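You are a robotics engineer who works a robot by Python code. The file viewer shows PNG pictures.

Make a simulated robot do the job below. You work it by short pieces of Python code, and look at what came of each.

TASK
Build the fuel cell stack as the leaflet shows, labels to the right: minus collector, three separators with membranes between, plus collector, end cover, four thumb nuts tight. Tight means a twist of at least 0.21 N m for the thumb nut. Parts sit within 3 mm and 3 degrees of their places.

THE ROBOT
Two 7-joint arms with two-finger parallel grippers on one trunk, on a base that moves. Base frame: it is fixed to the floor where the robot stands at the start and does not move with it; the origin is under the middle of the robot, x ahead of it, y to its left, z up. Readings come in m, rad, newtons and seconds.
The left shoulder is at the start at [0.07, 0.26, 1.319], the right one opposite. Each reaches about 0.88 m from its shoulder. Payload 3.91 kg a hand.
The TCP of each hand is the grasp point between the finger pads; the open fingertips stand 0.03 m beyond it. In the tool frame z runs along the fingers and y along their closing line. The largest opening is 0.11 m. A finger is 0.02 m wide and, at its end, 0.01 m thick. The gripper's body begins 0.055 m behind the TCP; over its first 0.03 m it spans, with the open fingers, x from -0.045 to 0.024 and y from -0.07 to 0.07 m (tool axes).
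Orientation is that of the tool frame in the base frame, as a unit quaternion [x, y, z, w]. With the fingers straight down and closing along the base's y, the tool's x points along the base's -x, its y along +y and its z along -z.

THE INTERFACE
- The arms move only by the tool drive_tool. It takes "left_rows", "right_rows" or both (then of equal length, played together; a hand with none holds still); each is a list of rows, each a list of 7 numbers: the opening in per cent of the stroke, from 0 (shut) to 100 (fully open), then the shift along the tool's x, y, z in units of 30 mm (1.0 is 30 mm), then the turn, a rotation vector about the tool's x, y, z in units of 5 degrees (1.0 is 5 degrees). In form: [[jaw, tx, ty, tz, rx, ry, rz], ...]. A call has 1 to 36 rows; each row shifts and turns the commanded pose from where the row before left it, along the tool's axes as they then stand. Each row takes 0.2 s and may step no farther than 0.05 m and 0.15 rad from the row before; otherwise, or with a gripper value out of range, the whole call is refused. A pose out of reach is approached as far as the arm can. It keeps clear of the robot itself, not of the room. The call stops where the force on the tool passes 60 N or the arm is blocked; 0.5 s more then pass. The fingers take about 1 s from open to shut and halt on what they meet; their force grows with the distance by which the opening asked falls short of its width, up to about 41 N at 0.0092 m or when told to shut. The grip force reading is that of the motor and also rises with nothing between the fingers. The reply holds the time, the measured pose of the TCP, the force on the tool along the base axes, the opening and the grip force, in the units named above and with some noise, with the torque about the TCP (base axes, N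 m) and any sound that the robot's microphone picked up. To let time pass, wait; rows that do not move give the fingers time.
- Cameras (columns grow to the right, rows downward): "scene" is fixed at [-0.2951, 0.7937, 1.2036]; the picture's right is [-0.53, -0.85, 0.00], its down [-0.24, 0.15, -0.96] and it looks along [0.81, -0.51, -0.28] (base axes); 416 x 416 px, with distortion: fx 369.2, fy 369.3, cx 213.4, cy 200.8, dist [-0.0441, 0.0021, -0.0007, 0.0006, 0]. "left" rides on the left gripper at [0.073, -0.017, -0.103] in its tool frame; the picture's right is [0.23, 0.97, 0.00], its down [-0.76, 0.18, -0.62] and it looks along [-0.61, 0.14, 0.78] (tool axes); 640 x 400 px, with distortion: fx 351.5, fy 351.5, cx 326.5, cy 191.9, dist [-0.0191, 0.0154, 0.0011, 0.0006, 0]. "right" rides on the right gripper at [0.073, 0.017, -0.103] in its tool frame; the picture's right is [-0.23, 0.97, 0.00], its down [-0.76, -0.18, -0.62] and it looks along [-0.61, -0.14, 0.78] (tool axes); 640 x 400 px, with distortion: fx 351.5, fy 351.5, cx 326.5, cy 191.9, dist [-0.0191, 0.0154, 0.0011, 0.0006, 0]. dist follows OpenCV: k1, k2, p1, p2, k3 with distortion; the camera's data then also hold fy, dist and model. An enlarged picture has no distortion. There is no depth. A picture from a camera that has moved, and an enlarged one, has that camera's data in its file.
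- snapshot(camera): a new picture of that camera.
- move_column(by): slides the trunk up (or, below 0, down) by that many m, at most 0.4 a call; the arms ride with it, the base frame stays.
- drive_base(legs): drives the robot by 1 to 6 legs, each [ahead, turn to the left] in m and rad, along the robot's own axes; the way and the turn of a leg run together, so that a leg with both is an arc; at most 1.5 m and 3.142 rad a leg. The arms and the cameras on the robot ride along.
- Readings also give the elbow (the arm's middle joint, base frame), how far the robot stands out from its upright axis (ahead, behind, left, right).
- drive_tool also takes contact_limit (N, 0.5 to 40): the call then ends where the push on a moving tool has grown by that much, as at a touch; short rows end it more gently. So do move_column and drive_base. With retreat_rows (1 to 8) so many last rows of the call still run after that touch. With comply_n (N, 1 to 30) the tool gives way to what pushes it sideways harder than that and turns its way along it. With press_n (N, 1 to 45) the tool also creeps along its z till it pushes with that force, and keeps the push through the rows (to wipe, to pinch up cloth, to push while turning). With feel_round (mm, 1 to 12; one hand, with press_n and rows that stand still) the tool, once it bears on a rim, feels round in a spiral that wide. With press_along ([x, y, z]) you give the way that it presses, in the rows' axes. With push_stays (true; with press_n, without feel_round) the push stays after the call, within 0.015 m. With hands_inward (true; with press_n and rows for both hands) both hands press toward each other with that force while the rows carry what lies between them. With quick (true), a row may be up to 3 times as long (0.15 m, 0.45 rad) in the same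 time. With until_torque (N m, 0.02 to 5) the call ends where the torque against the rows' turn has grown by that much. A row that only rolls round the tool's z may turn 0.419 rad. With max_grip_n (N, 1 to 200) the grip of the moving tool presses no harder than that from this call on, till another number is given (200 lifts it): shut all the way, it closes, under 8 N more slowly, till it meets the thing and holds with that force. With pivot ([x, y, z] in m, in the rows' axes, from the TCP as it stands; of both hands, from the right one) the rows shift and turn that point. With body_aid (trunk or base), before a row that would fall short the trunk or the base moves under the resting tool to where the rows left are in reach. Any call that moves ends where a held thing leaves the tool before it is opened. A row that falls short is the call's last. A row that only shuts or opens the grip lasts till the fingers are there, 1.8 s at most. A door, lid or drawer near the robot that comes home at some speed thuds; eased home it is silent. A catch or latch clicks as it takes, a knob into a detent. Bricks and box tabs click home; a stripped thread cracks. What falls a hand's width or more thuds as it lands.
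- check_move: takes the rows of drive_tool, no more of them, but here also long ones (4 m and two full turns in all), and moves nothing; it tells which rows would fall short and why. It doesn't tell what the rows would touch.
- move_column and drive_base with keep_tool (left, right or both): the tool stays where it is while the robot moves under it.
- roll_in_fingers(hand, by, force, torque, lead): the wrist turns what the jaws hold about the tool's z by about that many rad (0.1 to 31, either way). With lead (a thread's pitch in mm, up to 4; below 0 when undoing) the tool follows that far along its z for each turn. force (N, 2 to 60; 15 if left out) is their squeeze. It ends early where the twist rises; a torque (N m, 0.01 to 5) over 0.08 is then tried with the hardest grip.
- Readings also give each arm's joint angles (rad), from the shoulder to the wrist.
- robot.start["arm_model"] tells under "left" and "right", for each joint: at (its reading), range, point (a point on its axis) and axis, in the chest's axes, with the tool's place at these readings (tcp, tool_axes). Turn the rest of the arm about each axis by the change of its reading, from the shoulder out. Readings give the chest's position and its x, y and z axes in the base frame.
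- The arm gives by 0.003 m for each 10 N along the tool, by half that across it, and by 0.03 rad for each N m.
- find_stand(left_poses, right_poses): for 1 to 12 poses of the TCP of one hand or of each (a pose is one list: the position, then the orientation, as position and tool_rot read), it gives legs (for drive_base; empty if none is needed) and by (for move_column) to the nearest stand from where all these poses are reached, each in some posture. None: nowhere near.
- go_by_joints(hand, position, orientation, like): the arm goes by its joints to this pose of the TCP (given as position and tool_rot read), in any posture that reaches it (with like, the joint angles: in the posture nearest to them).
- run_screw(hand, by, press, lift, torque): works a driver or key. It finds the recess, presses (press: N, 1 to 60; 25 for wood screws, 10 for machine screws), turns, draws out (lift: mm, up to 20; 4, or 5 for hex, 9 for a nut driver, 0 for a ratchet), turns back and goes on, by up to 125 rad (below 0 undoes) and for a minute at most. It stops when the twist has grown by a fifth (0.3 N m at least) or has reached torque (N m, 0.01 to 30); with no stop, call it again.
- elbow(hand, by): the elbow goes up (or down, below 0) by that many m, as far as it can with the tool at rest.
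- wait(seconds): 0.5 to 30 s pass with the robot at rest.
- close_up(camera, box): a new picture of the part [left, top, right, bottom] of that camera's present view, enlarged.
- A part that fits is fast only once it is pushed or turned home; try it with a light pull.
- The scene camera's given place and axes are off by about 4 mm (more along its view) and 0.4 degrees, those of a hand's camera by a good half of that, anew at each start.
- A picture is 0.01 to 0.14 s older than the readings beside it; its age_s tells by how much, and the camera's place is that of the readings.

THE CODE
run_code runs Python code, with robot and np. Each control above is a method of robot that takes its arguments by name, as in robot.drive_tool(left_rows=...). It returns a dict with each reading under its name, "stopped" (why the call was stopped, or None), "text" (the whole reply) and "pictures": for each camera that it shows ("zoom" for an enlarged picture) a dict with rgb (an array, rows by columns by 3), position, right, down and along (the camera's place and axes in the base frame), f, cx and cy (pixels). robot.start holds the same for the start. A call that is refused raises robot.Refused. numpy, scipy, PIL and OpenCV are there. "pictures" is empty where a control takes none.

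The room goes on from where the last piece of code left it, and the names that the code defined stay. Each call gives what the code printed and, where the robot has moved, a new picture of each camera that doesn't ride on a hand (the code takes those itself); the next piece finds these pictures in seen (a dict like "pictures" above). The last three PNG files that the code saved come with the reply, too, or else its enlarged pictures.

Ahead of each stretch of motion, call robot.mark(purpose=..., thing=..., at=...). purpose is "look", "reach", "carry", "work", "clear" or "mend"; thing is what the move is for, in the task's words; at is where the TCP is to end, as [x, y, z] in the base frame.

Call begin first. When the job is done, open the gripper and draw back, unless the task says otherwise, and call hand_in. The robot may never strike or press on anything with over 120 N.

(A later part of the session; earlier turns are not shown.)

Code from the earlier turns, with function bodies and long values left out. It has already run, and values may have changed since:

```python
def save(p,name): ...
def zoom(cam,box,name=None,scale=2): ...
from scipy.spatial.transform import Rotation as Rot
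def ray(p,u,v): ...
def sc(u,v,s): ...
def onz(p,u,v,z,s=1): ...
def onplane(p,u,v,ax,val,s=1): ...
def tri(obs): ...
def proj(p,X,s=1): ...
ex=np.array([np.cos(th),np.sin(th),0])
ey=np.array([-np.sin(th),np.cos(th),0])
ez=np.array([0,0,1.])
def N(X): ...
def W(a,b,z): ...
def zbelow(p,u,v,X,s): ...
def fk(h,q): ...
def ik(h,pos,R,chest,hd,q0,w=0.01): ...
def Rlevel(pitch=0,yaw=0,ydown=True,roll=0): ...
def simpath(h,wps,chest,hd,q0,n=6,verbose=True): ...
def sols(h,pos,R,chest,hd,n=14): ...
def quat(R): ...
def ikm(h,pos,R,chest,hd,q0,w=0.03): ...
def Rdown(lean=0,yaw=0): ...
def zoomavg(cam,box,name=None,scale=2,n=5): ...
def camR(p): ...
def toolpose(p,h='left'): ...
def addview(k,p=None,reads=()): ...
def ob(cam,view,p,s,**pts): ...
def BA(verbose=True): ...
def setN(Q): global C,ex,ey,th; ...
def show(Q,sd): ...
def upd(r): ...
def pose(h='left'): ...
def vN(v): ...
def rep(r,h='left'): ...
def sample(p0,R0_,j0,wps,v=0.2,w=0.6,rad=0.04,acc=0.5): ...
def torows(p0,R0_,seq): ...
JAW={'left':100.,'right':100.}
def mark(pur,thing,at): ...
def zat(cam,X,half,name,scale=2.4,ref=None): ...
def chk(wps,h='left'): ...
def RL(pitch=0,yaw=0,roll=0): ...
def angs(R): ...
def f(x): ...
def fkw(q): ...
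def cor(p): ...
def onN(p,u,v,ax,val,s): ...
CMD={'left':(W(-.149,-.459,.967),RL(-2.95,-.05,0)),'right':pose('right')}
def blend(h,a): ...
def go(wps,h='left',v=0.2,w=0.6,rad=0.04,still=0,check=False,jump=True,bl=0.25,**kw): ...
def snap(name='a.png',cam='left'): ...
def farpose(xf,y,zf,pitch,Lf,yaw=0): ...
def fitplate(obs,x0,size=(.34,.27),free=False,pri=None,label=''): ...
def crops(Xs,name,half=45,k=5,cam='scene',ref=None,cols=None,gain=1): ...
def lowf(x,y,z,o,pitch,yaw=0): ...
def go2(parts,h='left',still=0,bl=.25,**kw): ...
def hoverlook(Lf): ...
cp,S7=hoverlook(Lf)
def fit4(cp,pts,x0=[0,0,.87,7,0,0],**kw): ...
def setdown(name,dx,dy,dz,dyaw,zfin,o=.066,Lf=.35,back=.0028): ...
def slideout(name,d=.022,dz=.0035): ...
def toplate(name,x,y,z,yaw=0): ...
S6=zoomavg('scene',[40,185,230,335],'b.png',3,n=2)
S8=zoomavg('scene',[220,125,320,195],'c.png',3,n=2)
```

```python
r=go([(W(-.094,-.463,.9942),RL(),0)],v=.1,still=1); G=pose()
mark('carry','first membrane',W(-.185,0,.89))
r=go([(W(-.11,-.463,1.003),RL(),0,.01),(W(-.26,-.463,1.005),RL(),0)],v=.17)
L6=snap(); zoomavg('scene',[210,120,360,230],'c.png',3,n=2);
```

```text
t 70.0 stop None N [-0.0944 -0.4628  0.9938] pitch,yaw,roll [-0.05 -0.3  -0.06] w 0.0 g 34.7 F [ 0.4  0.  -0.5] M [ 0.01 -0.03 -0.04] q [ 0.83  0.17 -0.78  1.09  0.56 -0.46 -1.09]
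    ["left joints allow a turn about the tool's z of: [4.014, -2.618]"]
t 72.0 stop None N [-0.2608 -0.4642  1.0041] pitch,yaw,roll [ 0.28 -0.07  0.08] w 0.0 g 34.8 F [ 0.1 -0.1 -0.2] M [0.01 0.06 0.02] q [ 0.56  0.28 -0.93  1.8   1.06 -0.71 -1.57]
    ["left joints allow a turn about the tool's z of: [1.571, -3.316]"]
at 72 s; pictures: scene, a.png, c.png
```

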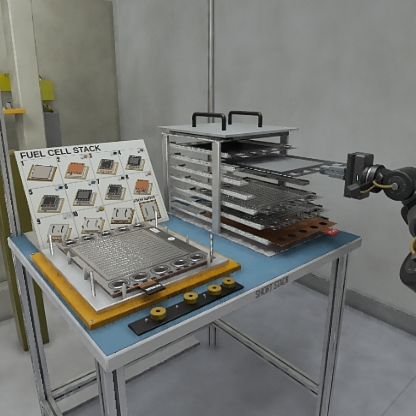

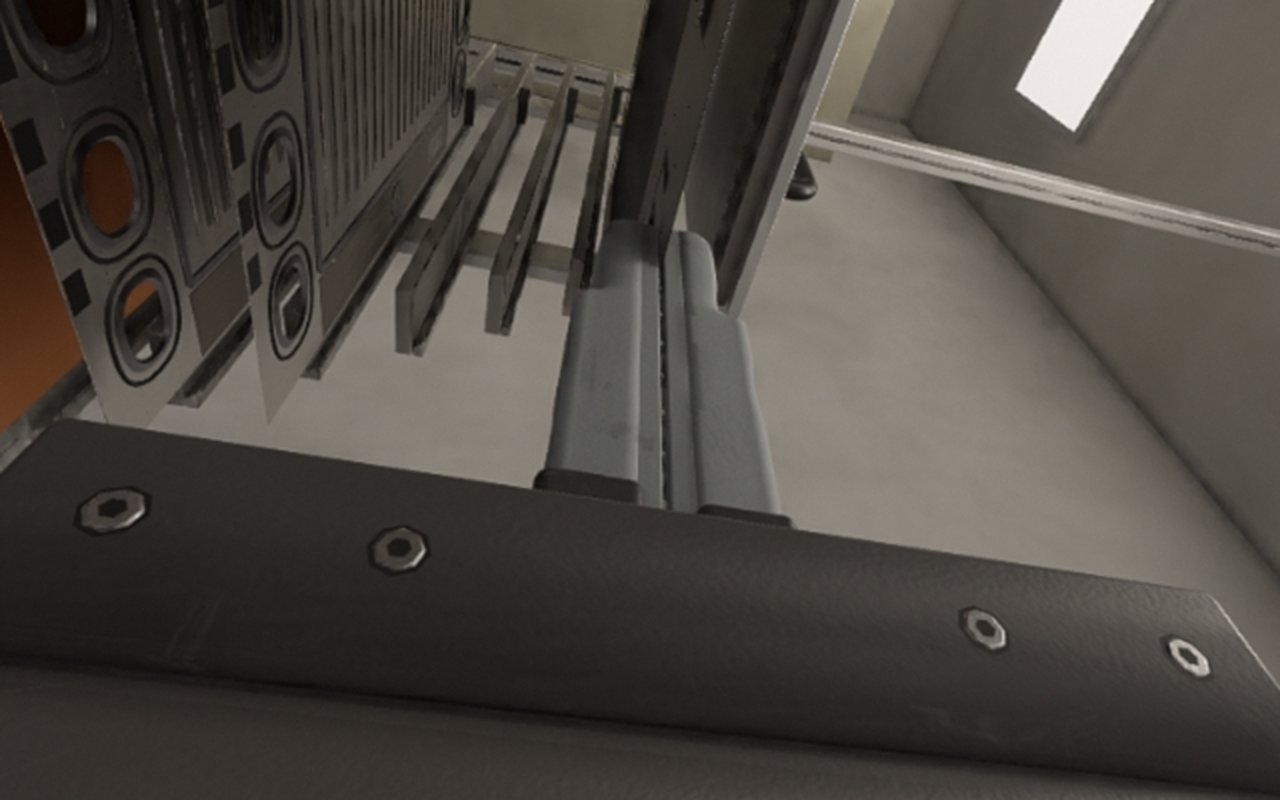

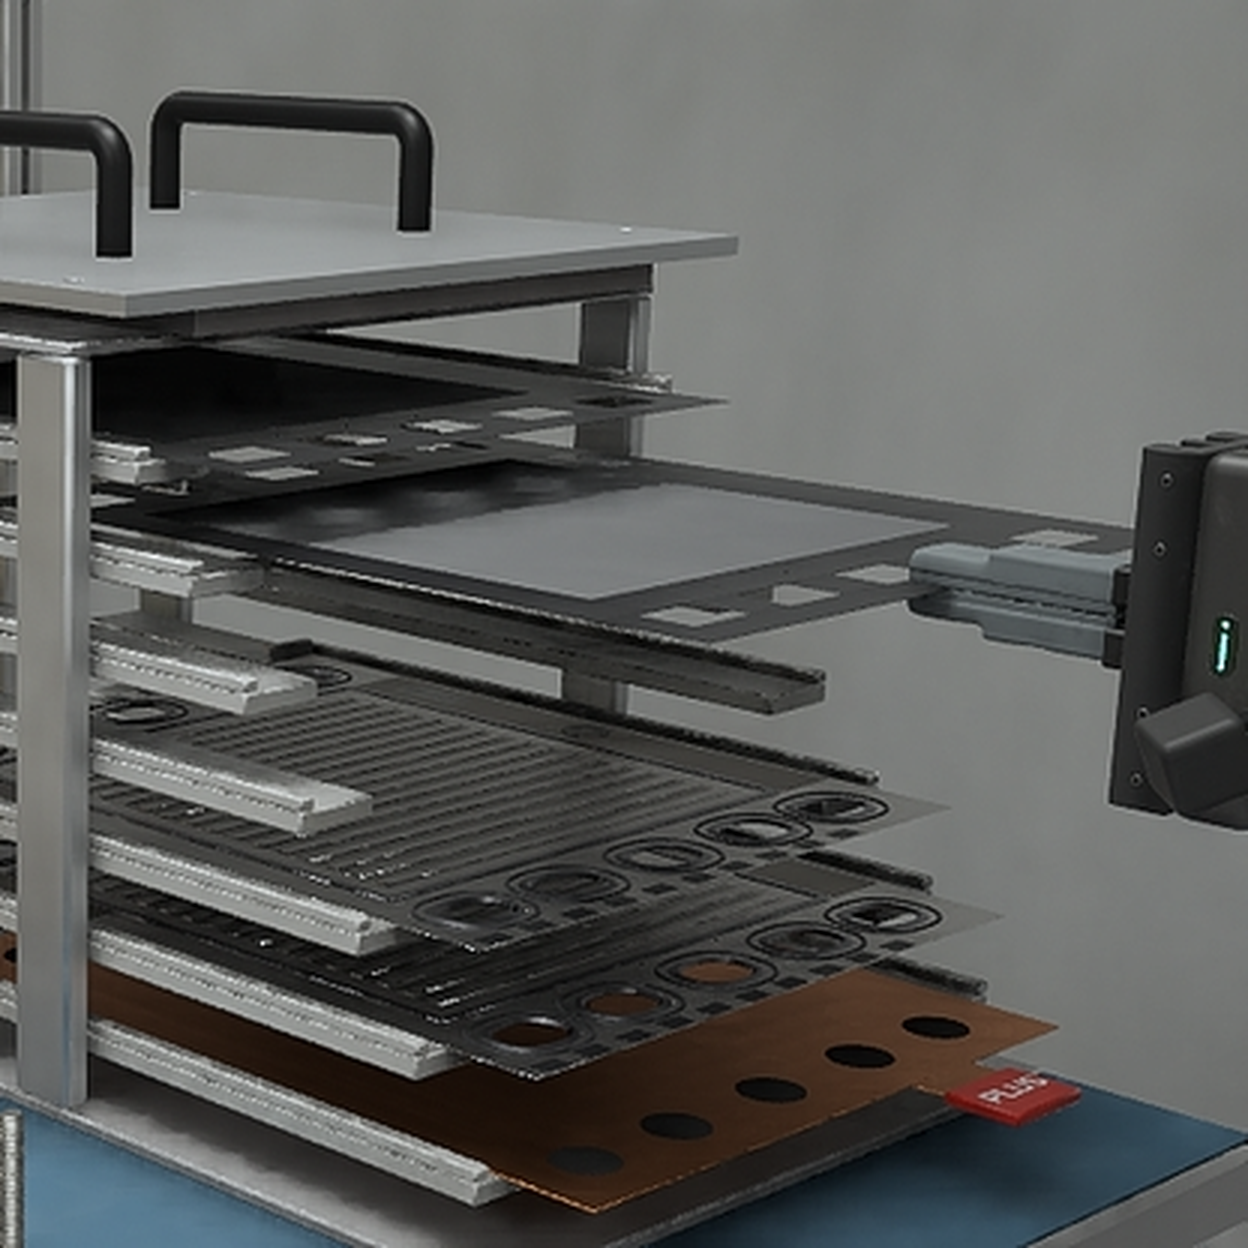

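```python
Lf=.355
hp,hR=farpose(.167,0,.847,7,Lf)
mark('carry','first membrane',hp)
r=go([(W(-.44,-.463,1.005),RL(),0,.06),(W(-.43,-.10,.98),RL(2),0,.12),(W(-.28,0,.93),RL(6),0,.08),(hp,hR,0)],v=.22,still=1)
cp,S7=hoverlook(Lf)
```

```text
t 76.9 stop None N [-0.1862  0.0015  0.8887] pitch,yaw,roll [6.9  0.24 0.06] w 0.0 g 34.8 F [-0.1  0.1 -0.4] M [ 0.02  0.04 -0.02] q [ 0.48  0.95 -0.65  1.02  0.2   0.09 -0.43]
    ["left joints allow a turn about the tool's z of: [3.491, -6.283]"]
[array([0.1657, 0.138 , 0.8462]), array([ 0.1668, -0.132 ,  0.8459]), array([-0.1719,  0.1366,  0.887 ]), array([-0.1708, -0.1334,  0.8868])]
at 77 s; pictures: scene, a.png, b.png
```

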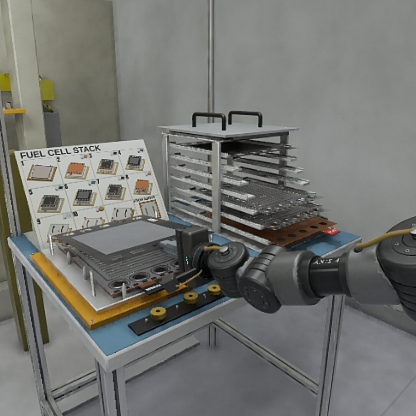

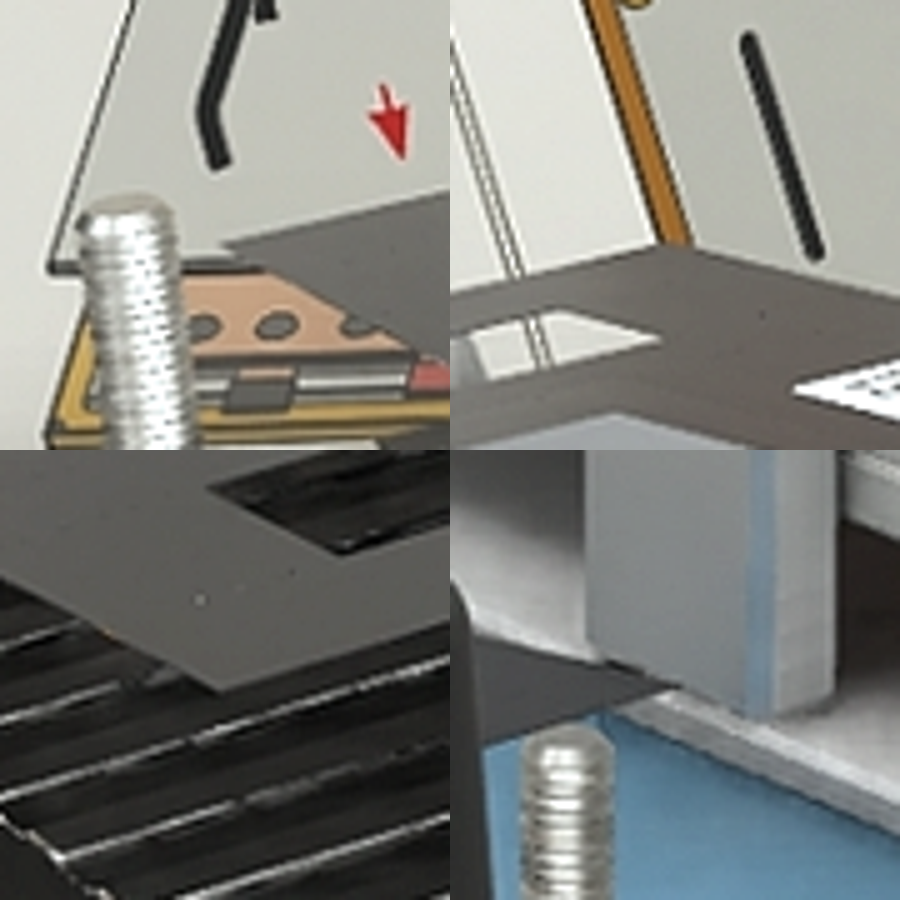

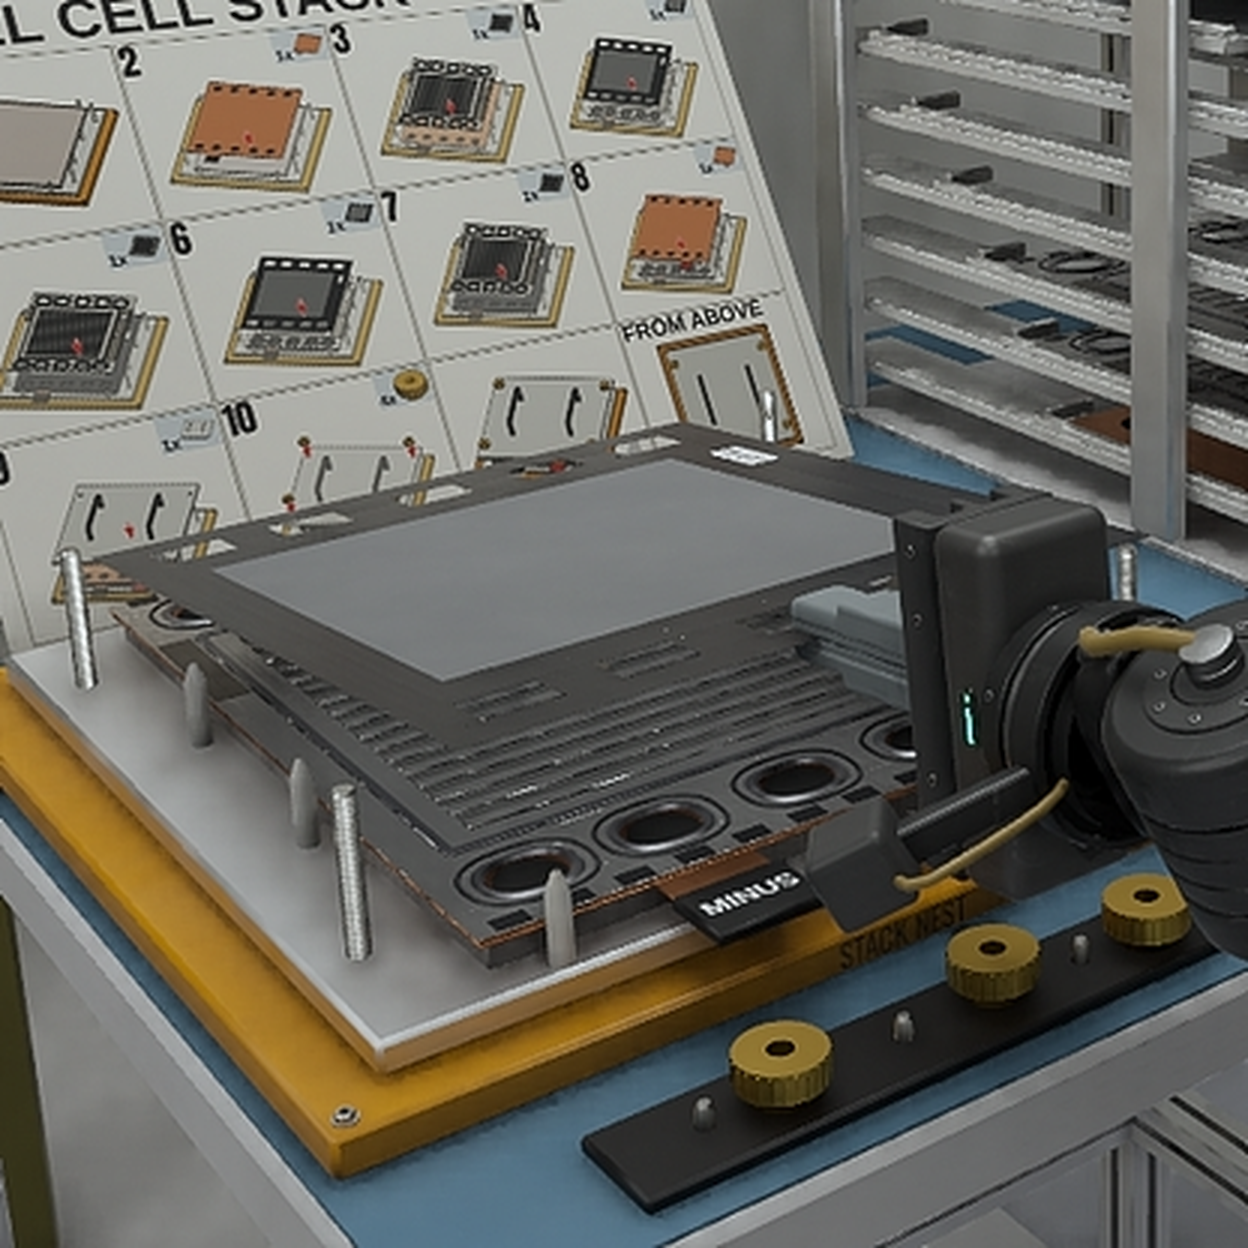

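```python
x=fit4(cp,[(218,246),(674,241),(220,693),(678,683)])
print(N(CMD['left'][0]),angs(CMD['left'][1]))
```

```text
centre,pitch,yaw,roll [-0.0046  0.0038  0.8661  7.081   0.2806  0.0342] res [ 2.1 -0.2 -2.8  0.2 -1.1  0.   1.7  0. ]
    {'FL': array([0.1634, 0.1396, 0.8452]), 'FR': array([ 0.1647, -0.1304,  0.8451]), 'NL': array([-0.174 ,  0.138 ,  0.8872]), 'NR': array([-0.1727, -0.132 ,  0.887 ])}
[-0.1856  0.0004  0.8899] [6.97 0.06 0.02]
at 77 s; pictures: none, as the robot has not moved
```

```python
r=setdown('first membrane',.0045,-.0031,-.0258,-.2,.8342,Lf=Lf,back=.0022)
L6=snap(); S6=zoomavg('scene',[40,195,170,325],'b.png',3,n=2)
```

```text
rows 16
t 80.5 stop None N [-0.1821 -0.003   0.8672] pitch,yaw,roll [ 3.34 -0.01 -0.1 ] w 0.0662 g 0.0 F [-0.7  0.4  0.9] M [-0.01 -0.04 -0.03] q [ 0.5   0.86 -0.64  0.87  0.27  0.21 -0.47]
    ['left_mean force: [-0.37, -1.03, 1.44]', 'right_mean force: [-0.21, -0.07, 0.3]', "left joints allow a turn about the tool's z of: [3.665, -6.283]"]
at 81 s; pictures: scene, a.png, b.png
```

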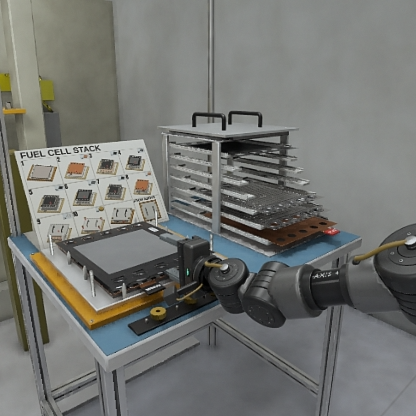

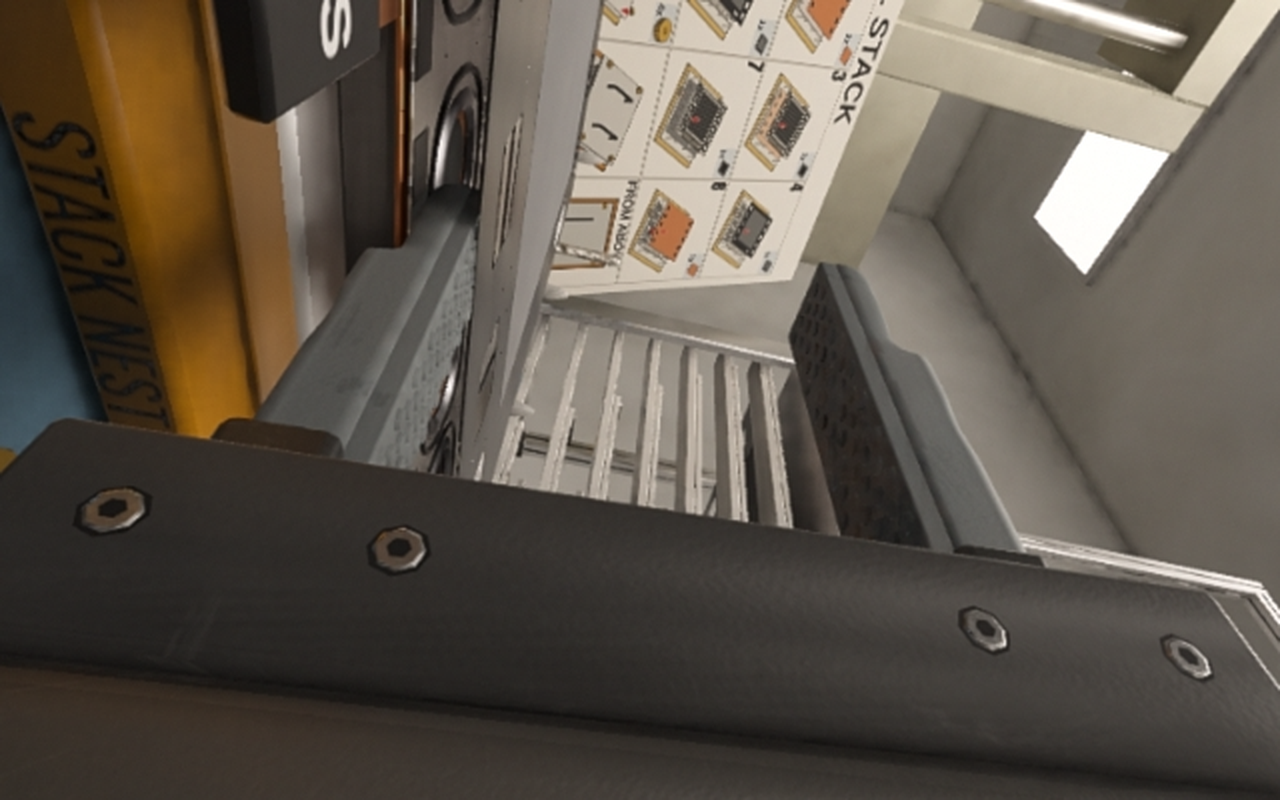

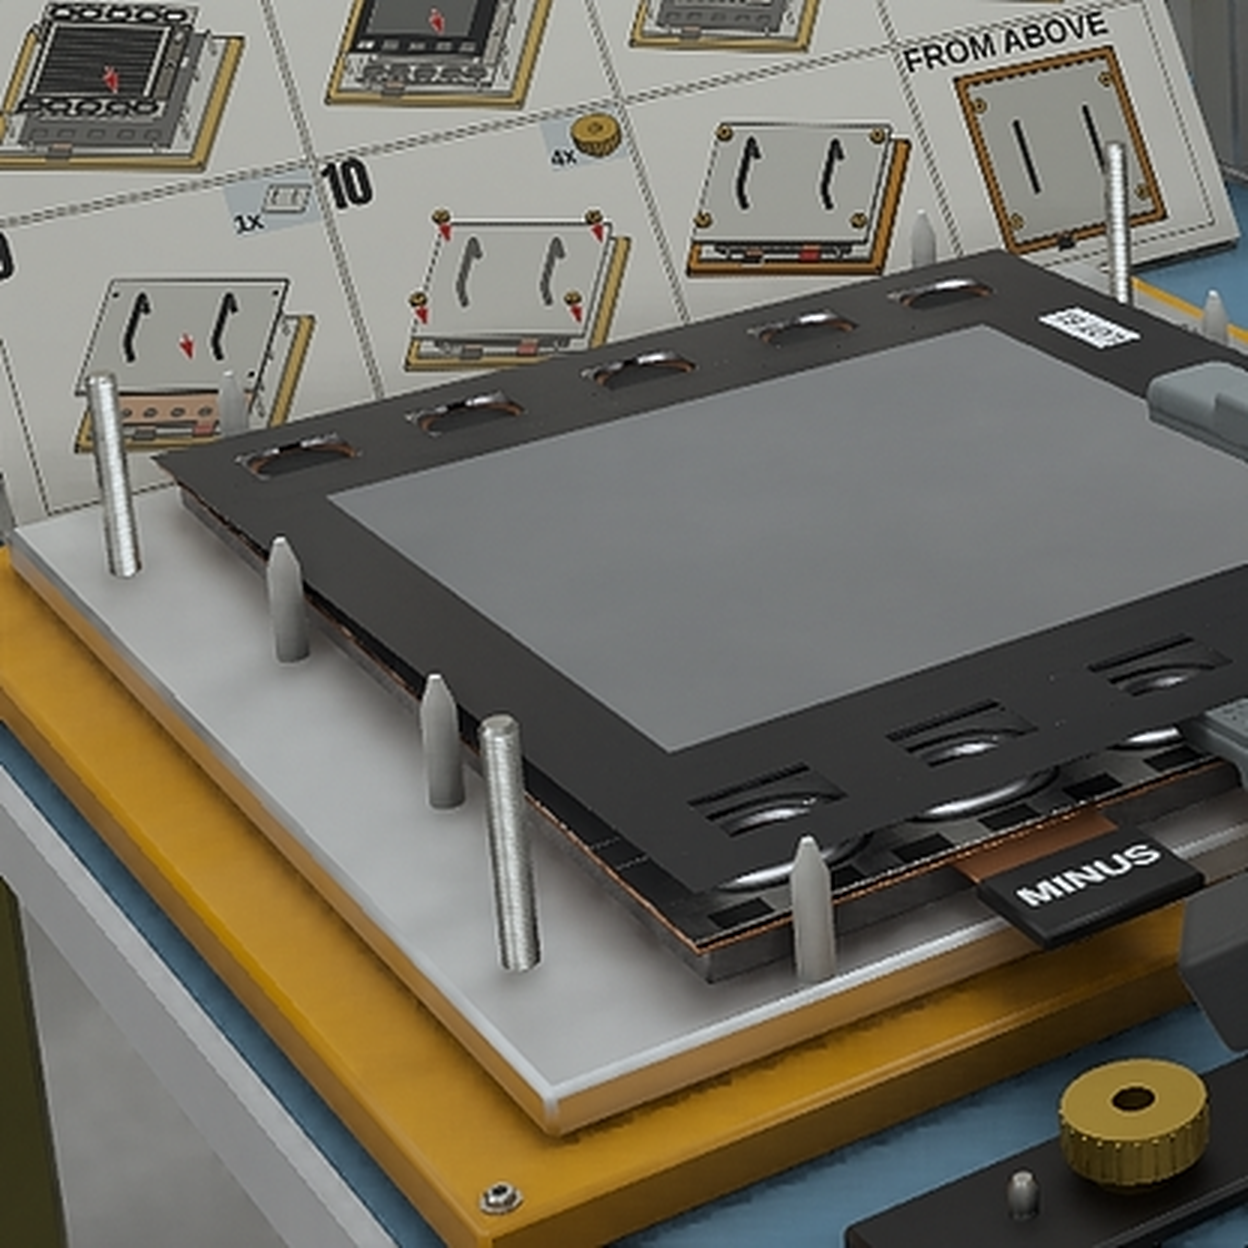

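```python
print(onN(S6,697,893,1,.135,3))
r=slideout('first membrane',d=.019,dz=.0022)
r=toplate('second separator',-.177,-.4628,.887)
L6=snap(); S6=zoomavg('scene',[40,185,230,335],'b.png',3,n=2)
```

```text
[-0.1742  0.135   0.835 ]
t 82.4 stop None N [-0.2098 -0.0016  0.8651] pitch,yaw,roll [3.5  0.06 0.09] w 0.0662 g 0.0 F [-0.2 -0.4 -0.3] M [ 0.    0.02 -0.03] q [ 0.39  0.92 -0.62  1.01  0.32  0.15 -0.44]
    ["left joints allow a turn about the tool's z of: [3.491, -6.283]"]
t 86.1 stop None N [-0.1768 -0.4628  0.8868] pitch,yaw,roll [0.04 0.16 0.29] w 0.019 g 0.0 F [0.4 0.5 0.6] M [-0.   -0.02  0.01] q [ 0.56  0.16 -0.8   1.2   0.74 -0.32 -1.18]
    ["left joints allow a turn about the tool's z of: [3.316, -2.269]"]
at 86 s; pictures: scene, a.png, b.png
```

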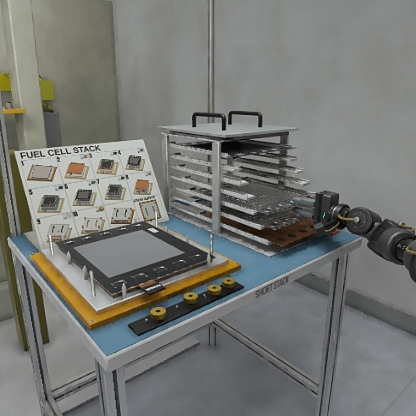

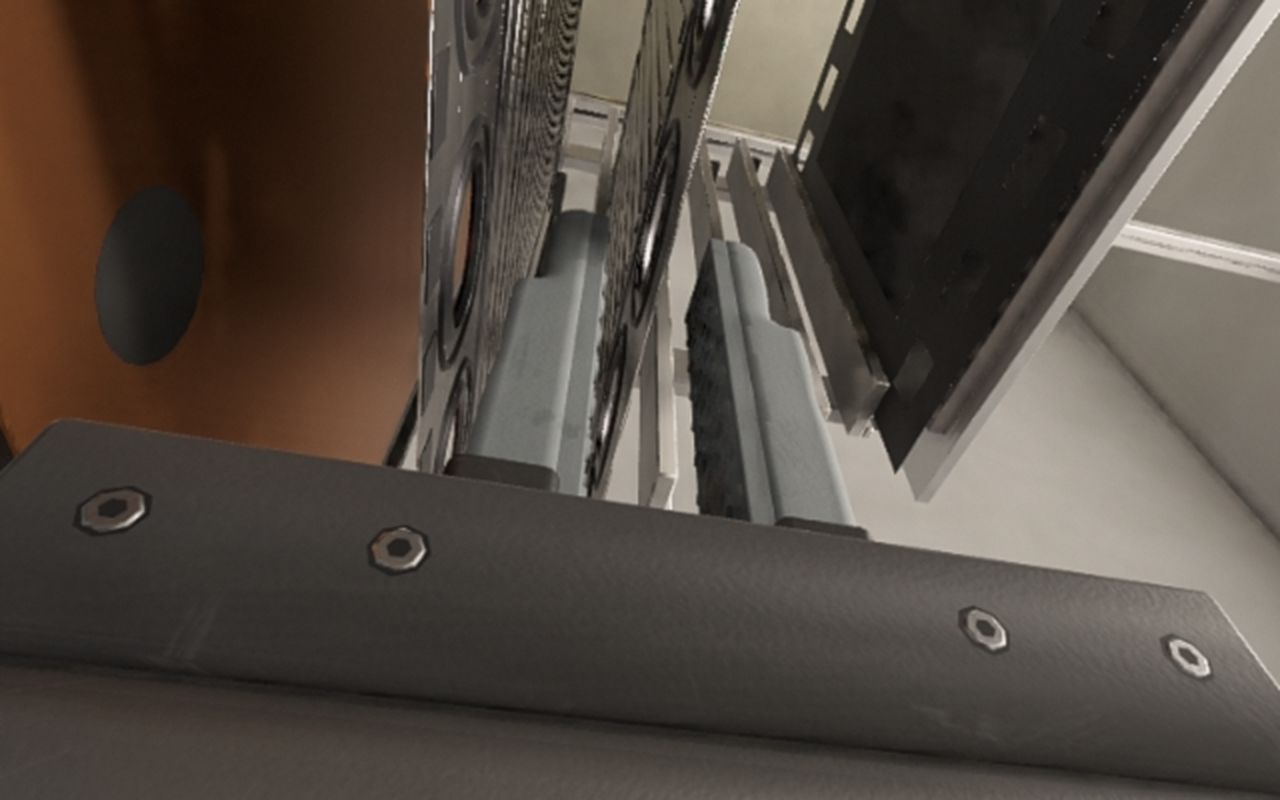

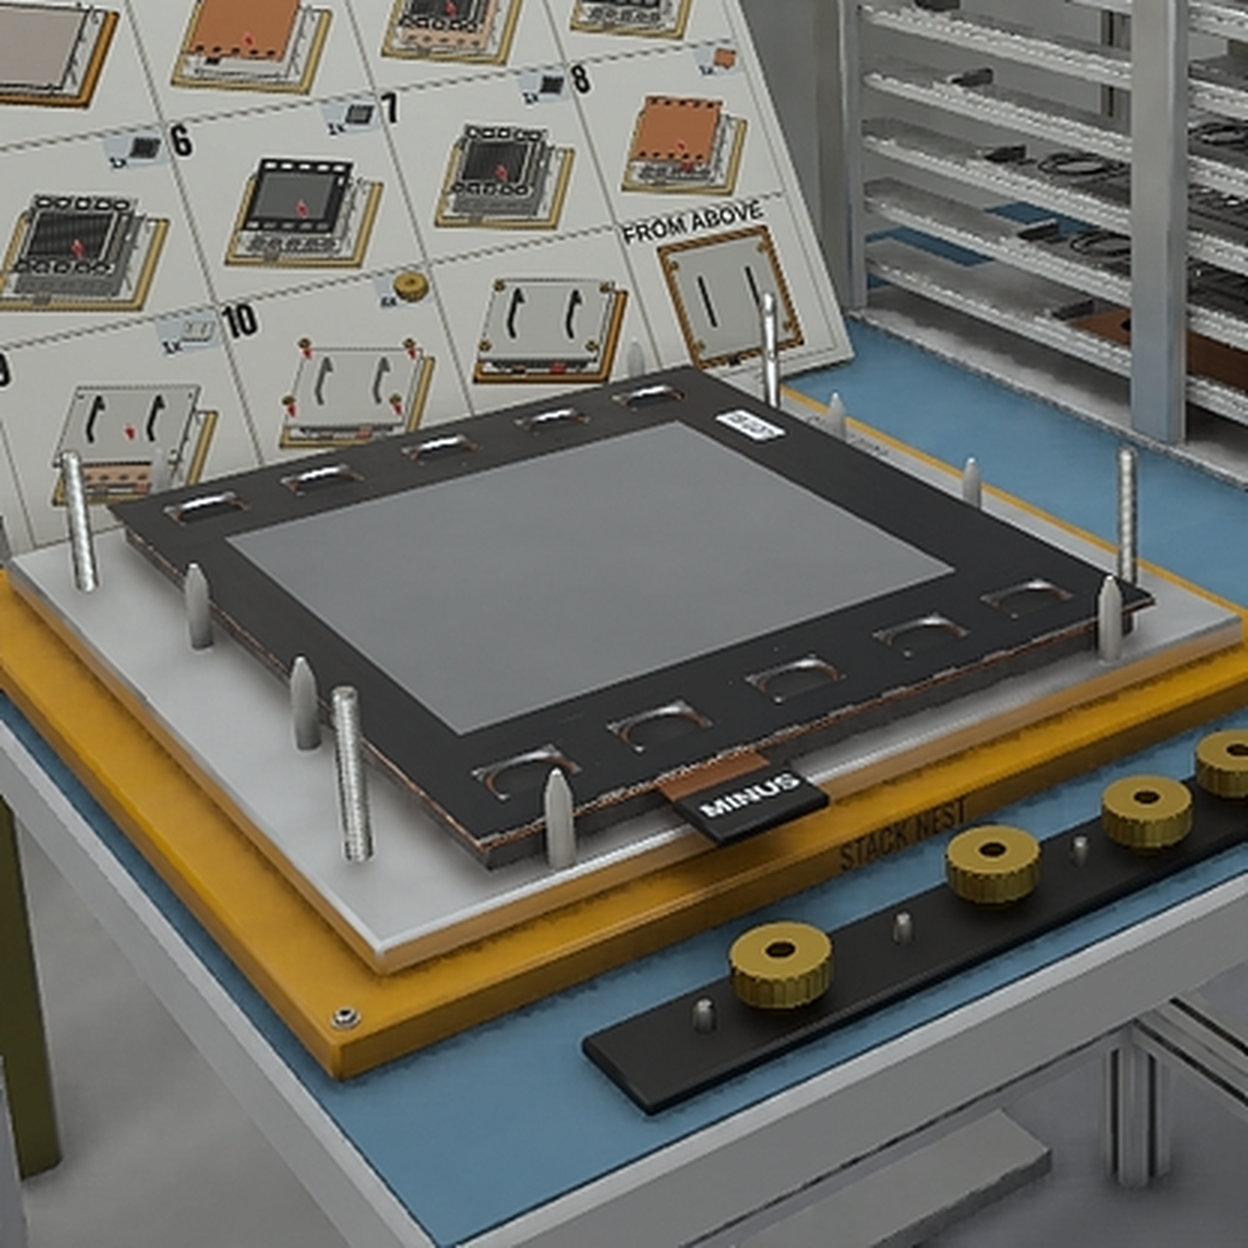

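```python
def fetch(name,x,y,z,Lf,zf=.847,yaw=0,v=.23):
    r=go([(W(x,y,z),RL(0,yaw),0)],v=.1,still=1); assert r['left_grasp_force']>25 and not r['stopped']
    hp,hR=farpose(.167,0,zf,7,Lf); mark('carry',name,hp); xo=x-.33
    return go([(W(x-.015,y,z+.009),RL(-.2),0,.01),(W(xo,y,z+.011),RL(-.2),0,.06),(W(max(xo+.03,-.46) if xo<-.45 else xo,-.10,max(.92,z-.015)),RL(2),0,.12),(W(-.28,0,.925),RL(6),0,.08),(hp,hR,0)],v=v,still=1)
Lf=.353
r=fetch('second separator',-.177,-.4628,.887,Lf,.848)
cp,S7=hoverlook(Lf)
```

```text
t 86.7 stop None N [-0.1765 -0.4629  0.8873] pitch,yaw,roll [-0.13  0.34  0.22] w 0.0018 g 41.4 F [ 0.1 -0.5  1.9] M [-0.05 -0.03  0.05] q [ 0.57  0.16 -0.8   1.2   0.74 -0.32 -1.18]
    ["left joints allow a turn about the tool's z of: [3.316, -2.269]"]
t 92.5 stop None N [-0.1827 -0.0001  0.8902] pitch,yaw,roll [ 7.19 -0.16 -0.  ] w 0.0018 g 41.0 F [ 1.  -0.2 -1.8] M [0.01 0.26 0.  ] q [ 0.53  0.97 -0.74  1.    0.23  0.08 -0.37]
    ["left joints allow a turn about the tool's z of: [3.491, -6.283]"]
[array([0.1679, 0.1339, 0.846 ]), array([ 0.1671, -0.1361,  0.8461]), array([-0.1694,  0.1349,  0.8886]), array([-0.1702, -0.1351,  0.8886])]
at 93 s; pictures: scene, a.png, b.png
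```

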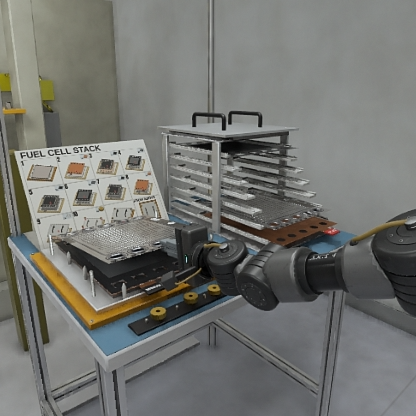

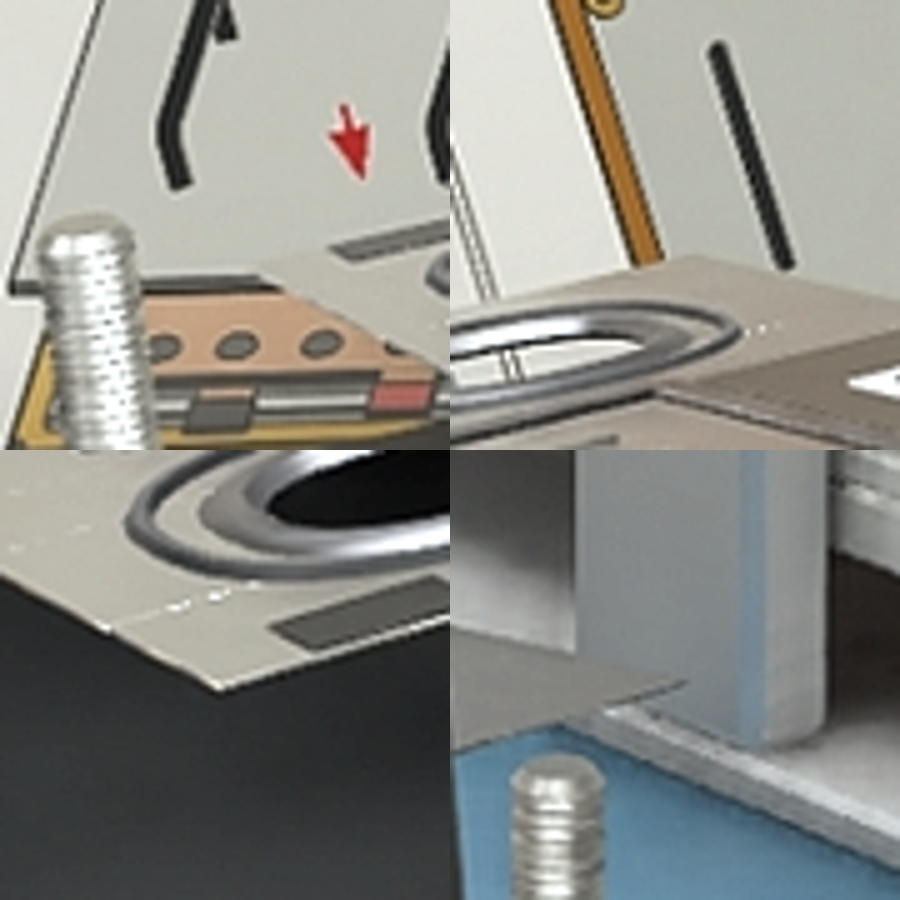

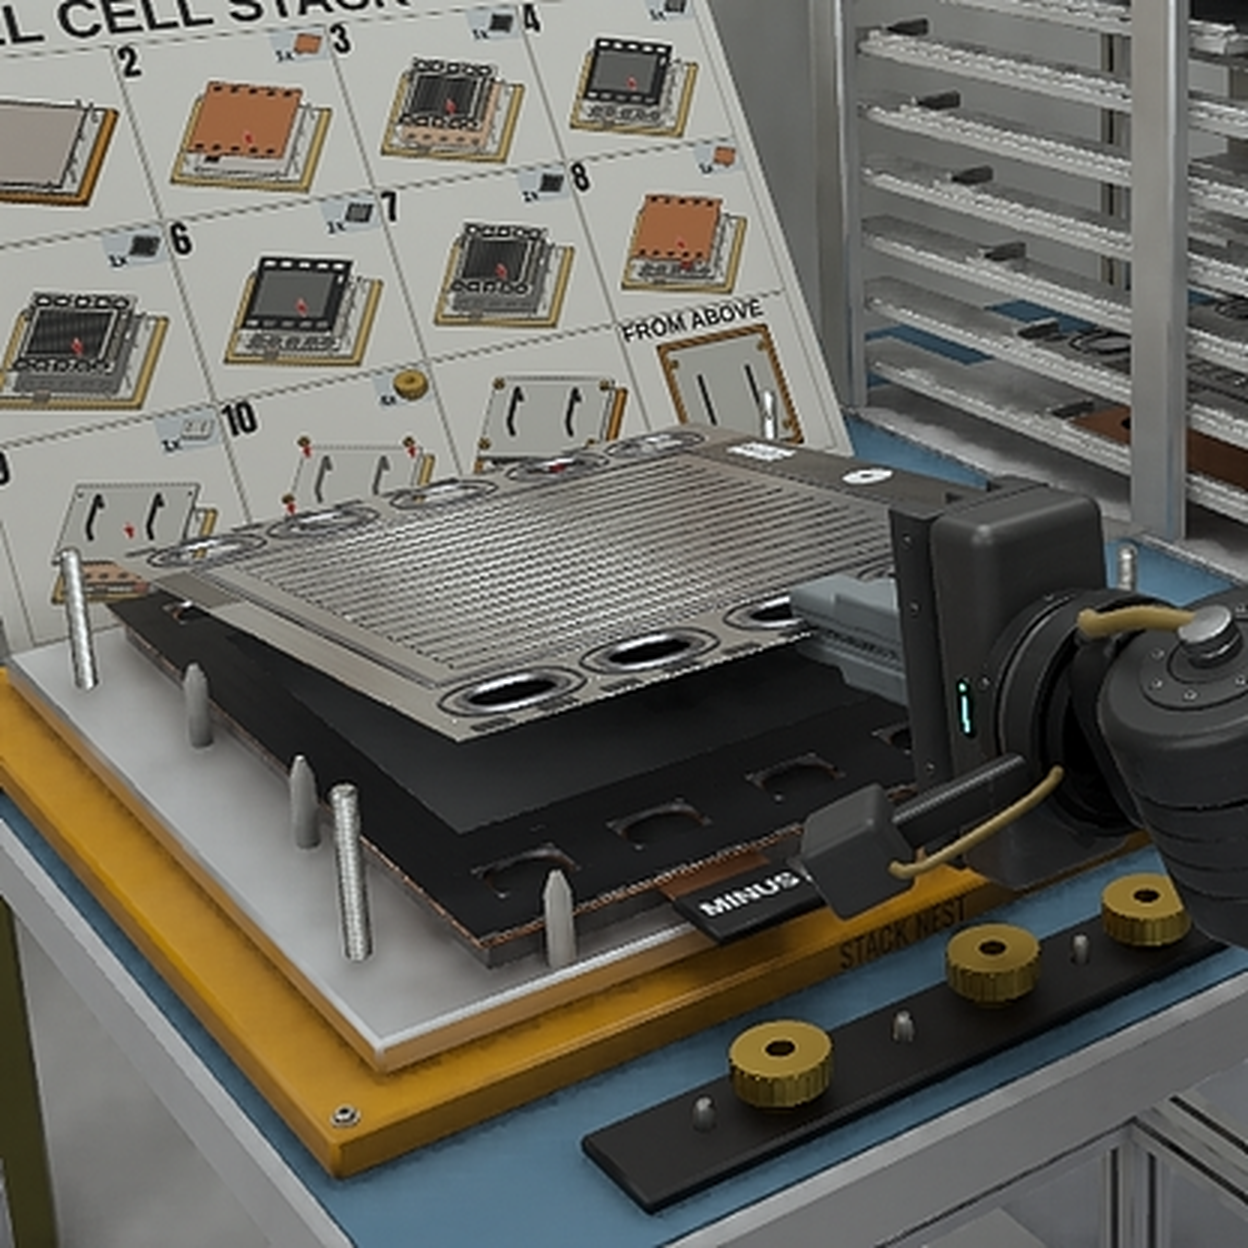

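```python
x=fit4(cp,[(240,262),(690,256),(220,691),(690,678)])
print(N(CMD['left'][0]),angs(CMD['left'][1]))
```

```text
centre,pitch,yaw,roll [-0.0038  0.0002  0.8664  7.6876 -0.3511 -0.1267] res [-1.6  2.7  2.1 -3.   0.7 -1.9 -1.   2.2]
    {'FL': array([0.1654, 0.1342, 0.8433]), 'FR': array([ 0.1638, -0.1358,  0.8439]), 'NL': array([-0.1715,  0.1362,  0.8888]), 'NR': array([-0.1731, -0.1338,  0.8894])}
[-0.1832 -0.      0.8908] [ 7.05 -0.04 -0.  ]
at 93 s; pictures: none, as the robot has not moved
```

```python
r=setdown('second separator',.0035,.0005,-.0222,.33,.8353,Lf=Lf,back=.0024)
L6=snap(); S6=zoomavg('scene',[40,195,170,325],'b.png',3,n=2)
```

```text
rows 15
t 96.3 stop None N [-0.1785 -0.001   0.8687] pitch,yaw,roll [ 3.36  0.44 -0.32] w 0.0664 g 0.2 F [-0.5 -0.   2.1] M [ 0.   -0.11 -0.03] q [ 0.53  0.87 -0.73  0.85  0.31  0.2  -0.4 ]
    ['left_mean force: [-0.18, 0.37, 0.75]', 'right_mean force: [0.28, 0.09, 0.31]', "left joints allow a turn about the tool's z of: [3.665, -6.283]"]
at 96 s; pictures: scene, a.png, b.png
```

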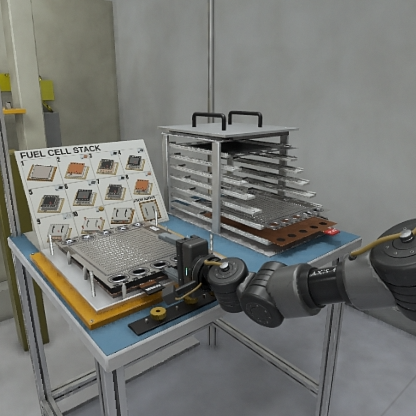

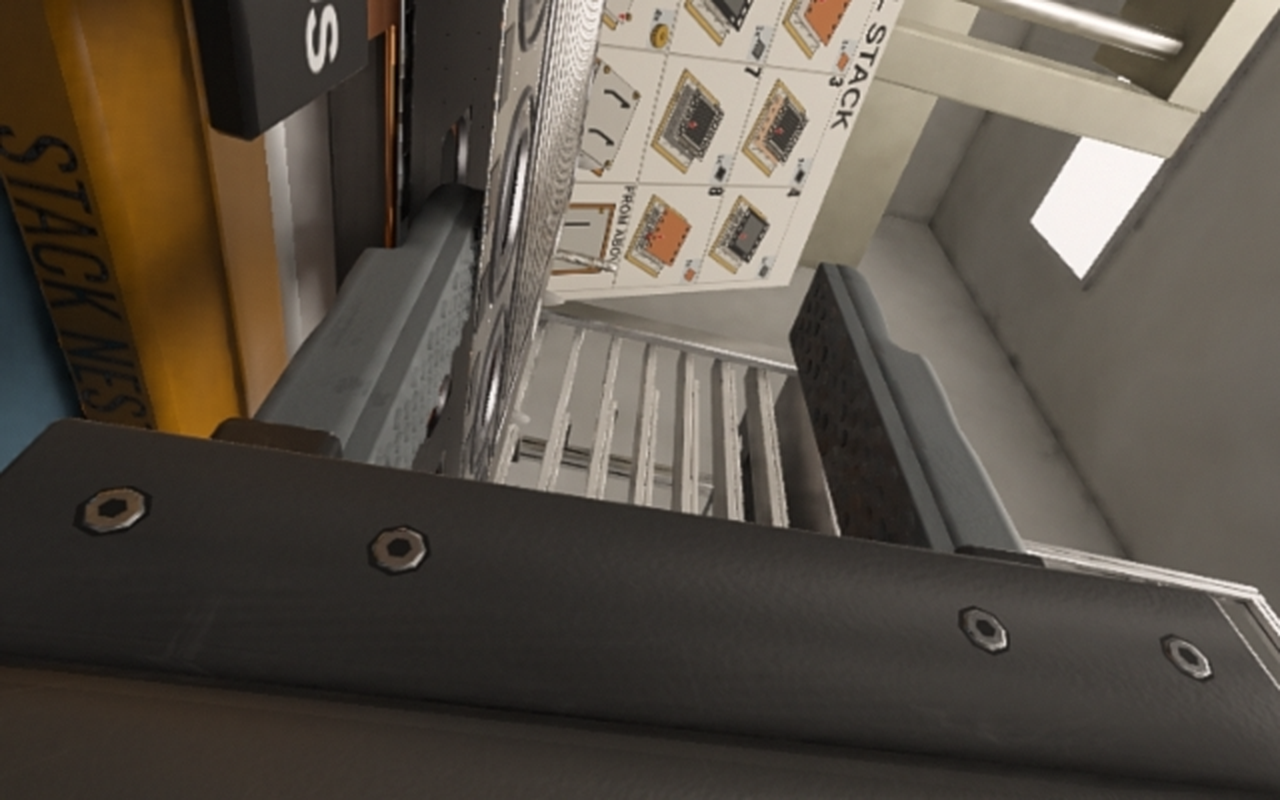

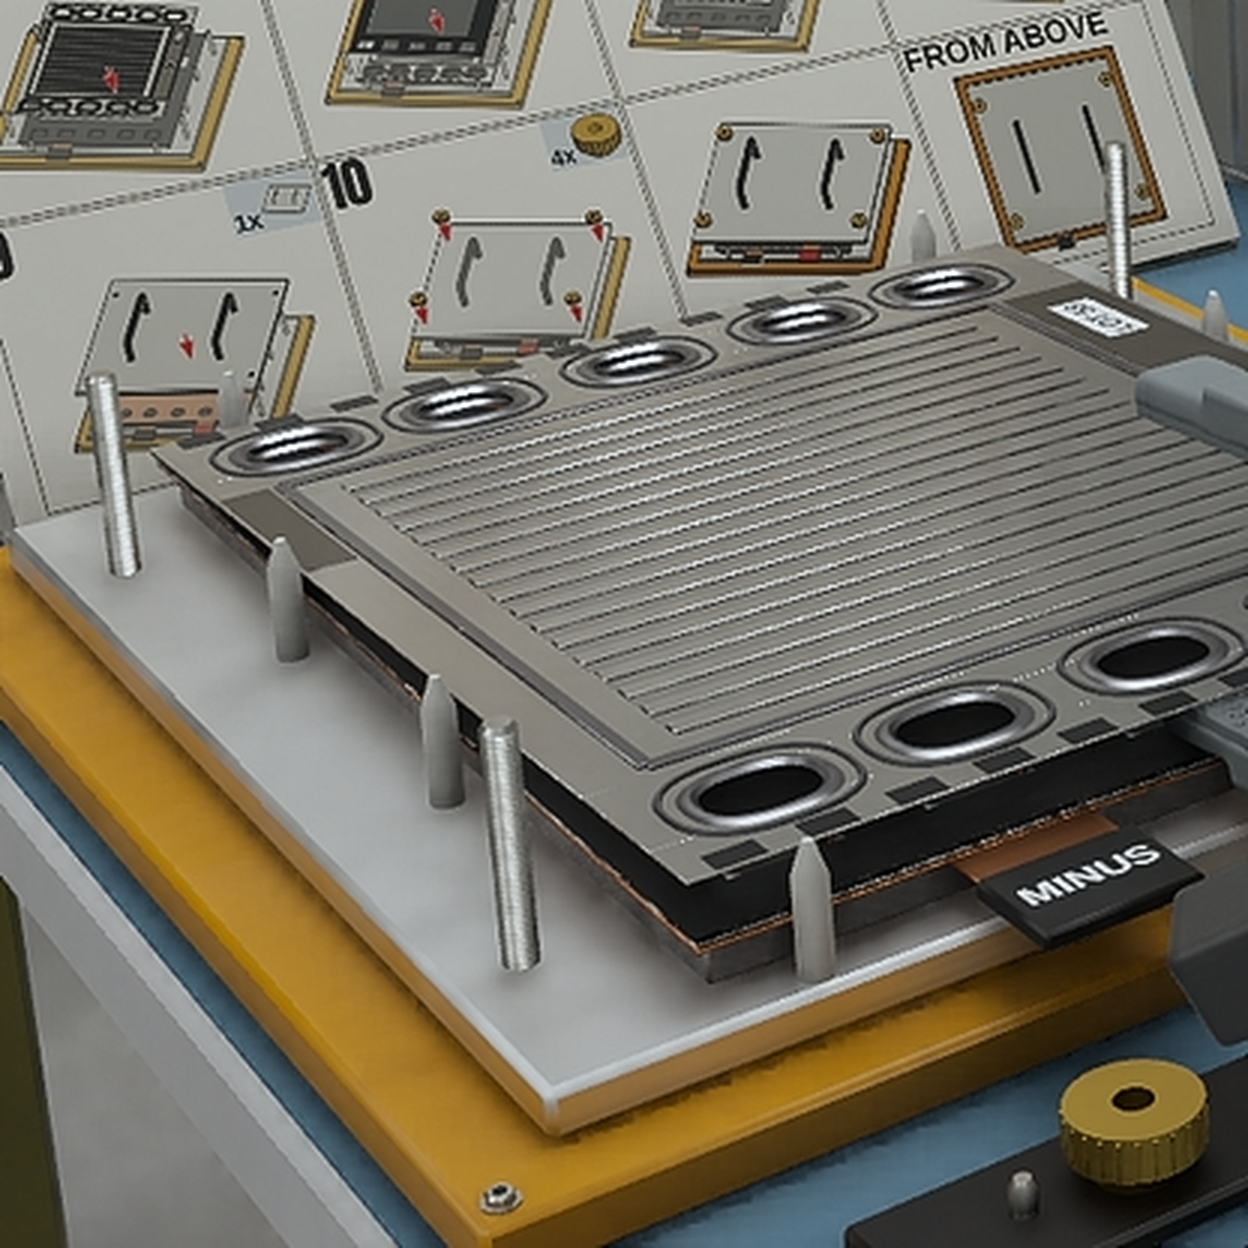

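```python
print(onN(S6,688,885,1,.135,3)); print(onN(S8,237,587,2,1.0296,3),onN(S8,972,474,2,1.0296,3))
r=slideout('second separator',d=.022,dz=.0028)
r=toplate('second membrane',-.070,-.459,1.030)
L6=snap(); S6=zoomavg('scene',[40,185,230,335],'b.png',3,n=2); S8=zoomavg('scene',[220,115,320,185],'c.png',3,n=2);
```

```text
[-0.17   0.135  0.835]
[-0.0532 -0.3227  1.0296] [-0.0488 -0.5971  1.0296]
t 98.7 stop None N [-0.2091 -0.0012  0.8641] pitch,yaw,roll [ 3.47  0.34 -0.2 ] w 0.0663 g 0.0 F [-0.5  0.5 -0.5] M [-0.02 -0.03 -0.01] q [ 0.41  0.93 -0.7   1.    0.37  0.14 -0.38]
    ["left joints allow a turn about the tool's z of: [3.491, -6.283]"]
t 102.6 stop None N [-0.0699 -0.4594  1.0294] pitch,yaw,roll [-0.2  -0.12 -0.36] w 0.0192 g 0.0 F [-0.8 -0.1  0.3] M [-0.03  0.01  0.03] q [ 0.91  0.17 -0.77  1.04  0.51 -0.48 -1.05]
    ["left joints allow a turn about the tool's z of: [4.014, -2.793]"]
at 103 s; pictures: scene, a.png, b.png, c.png
```

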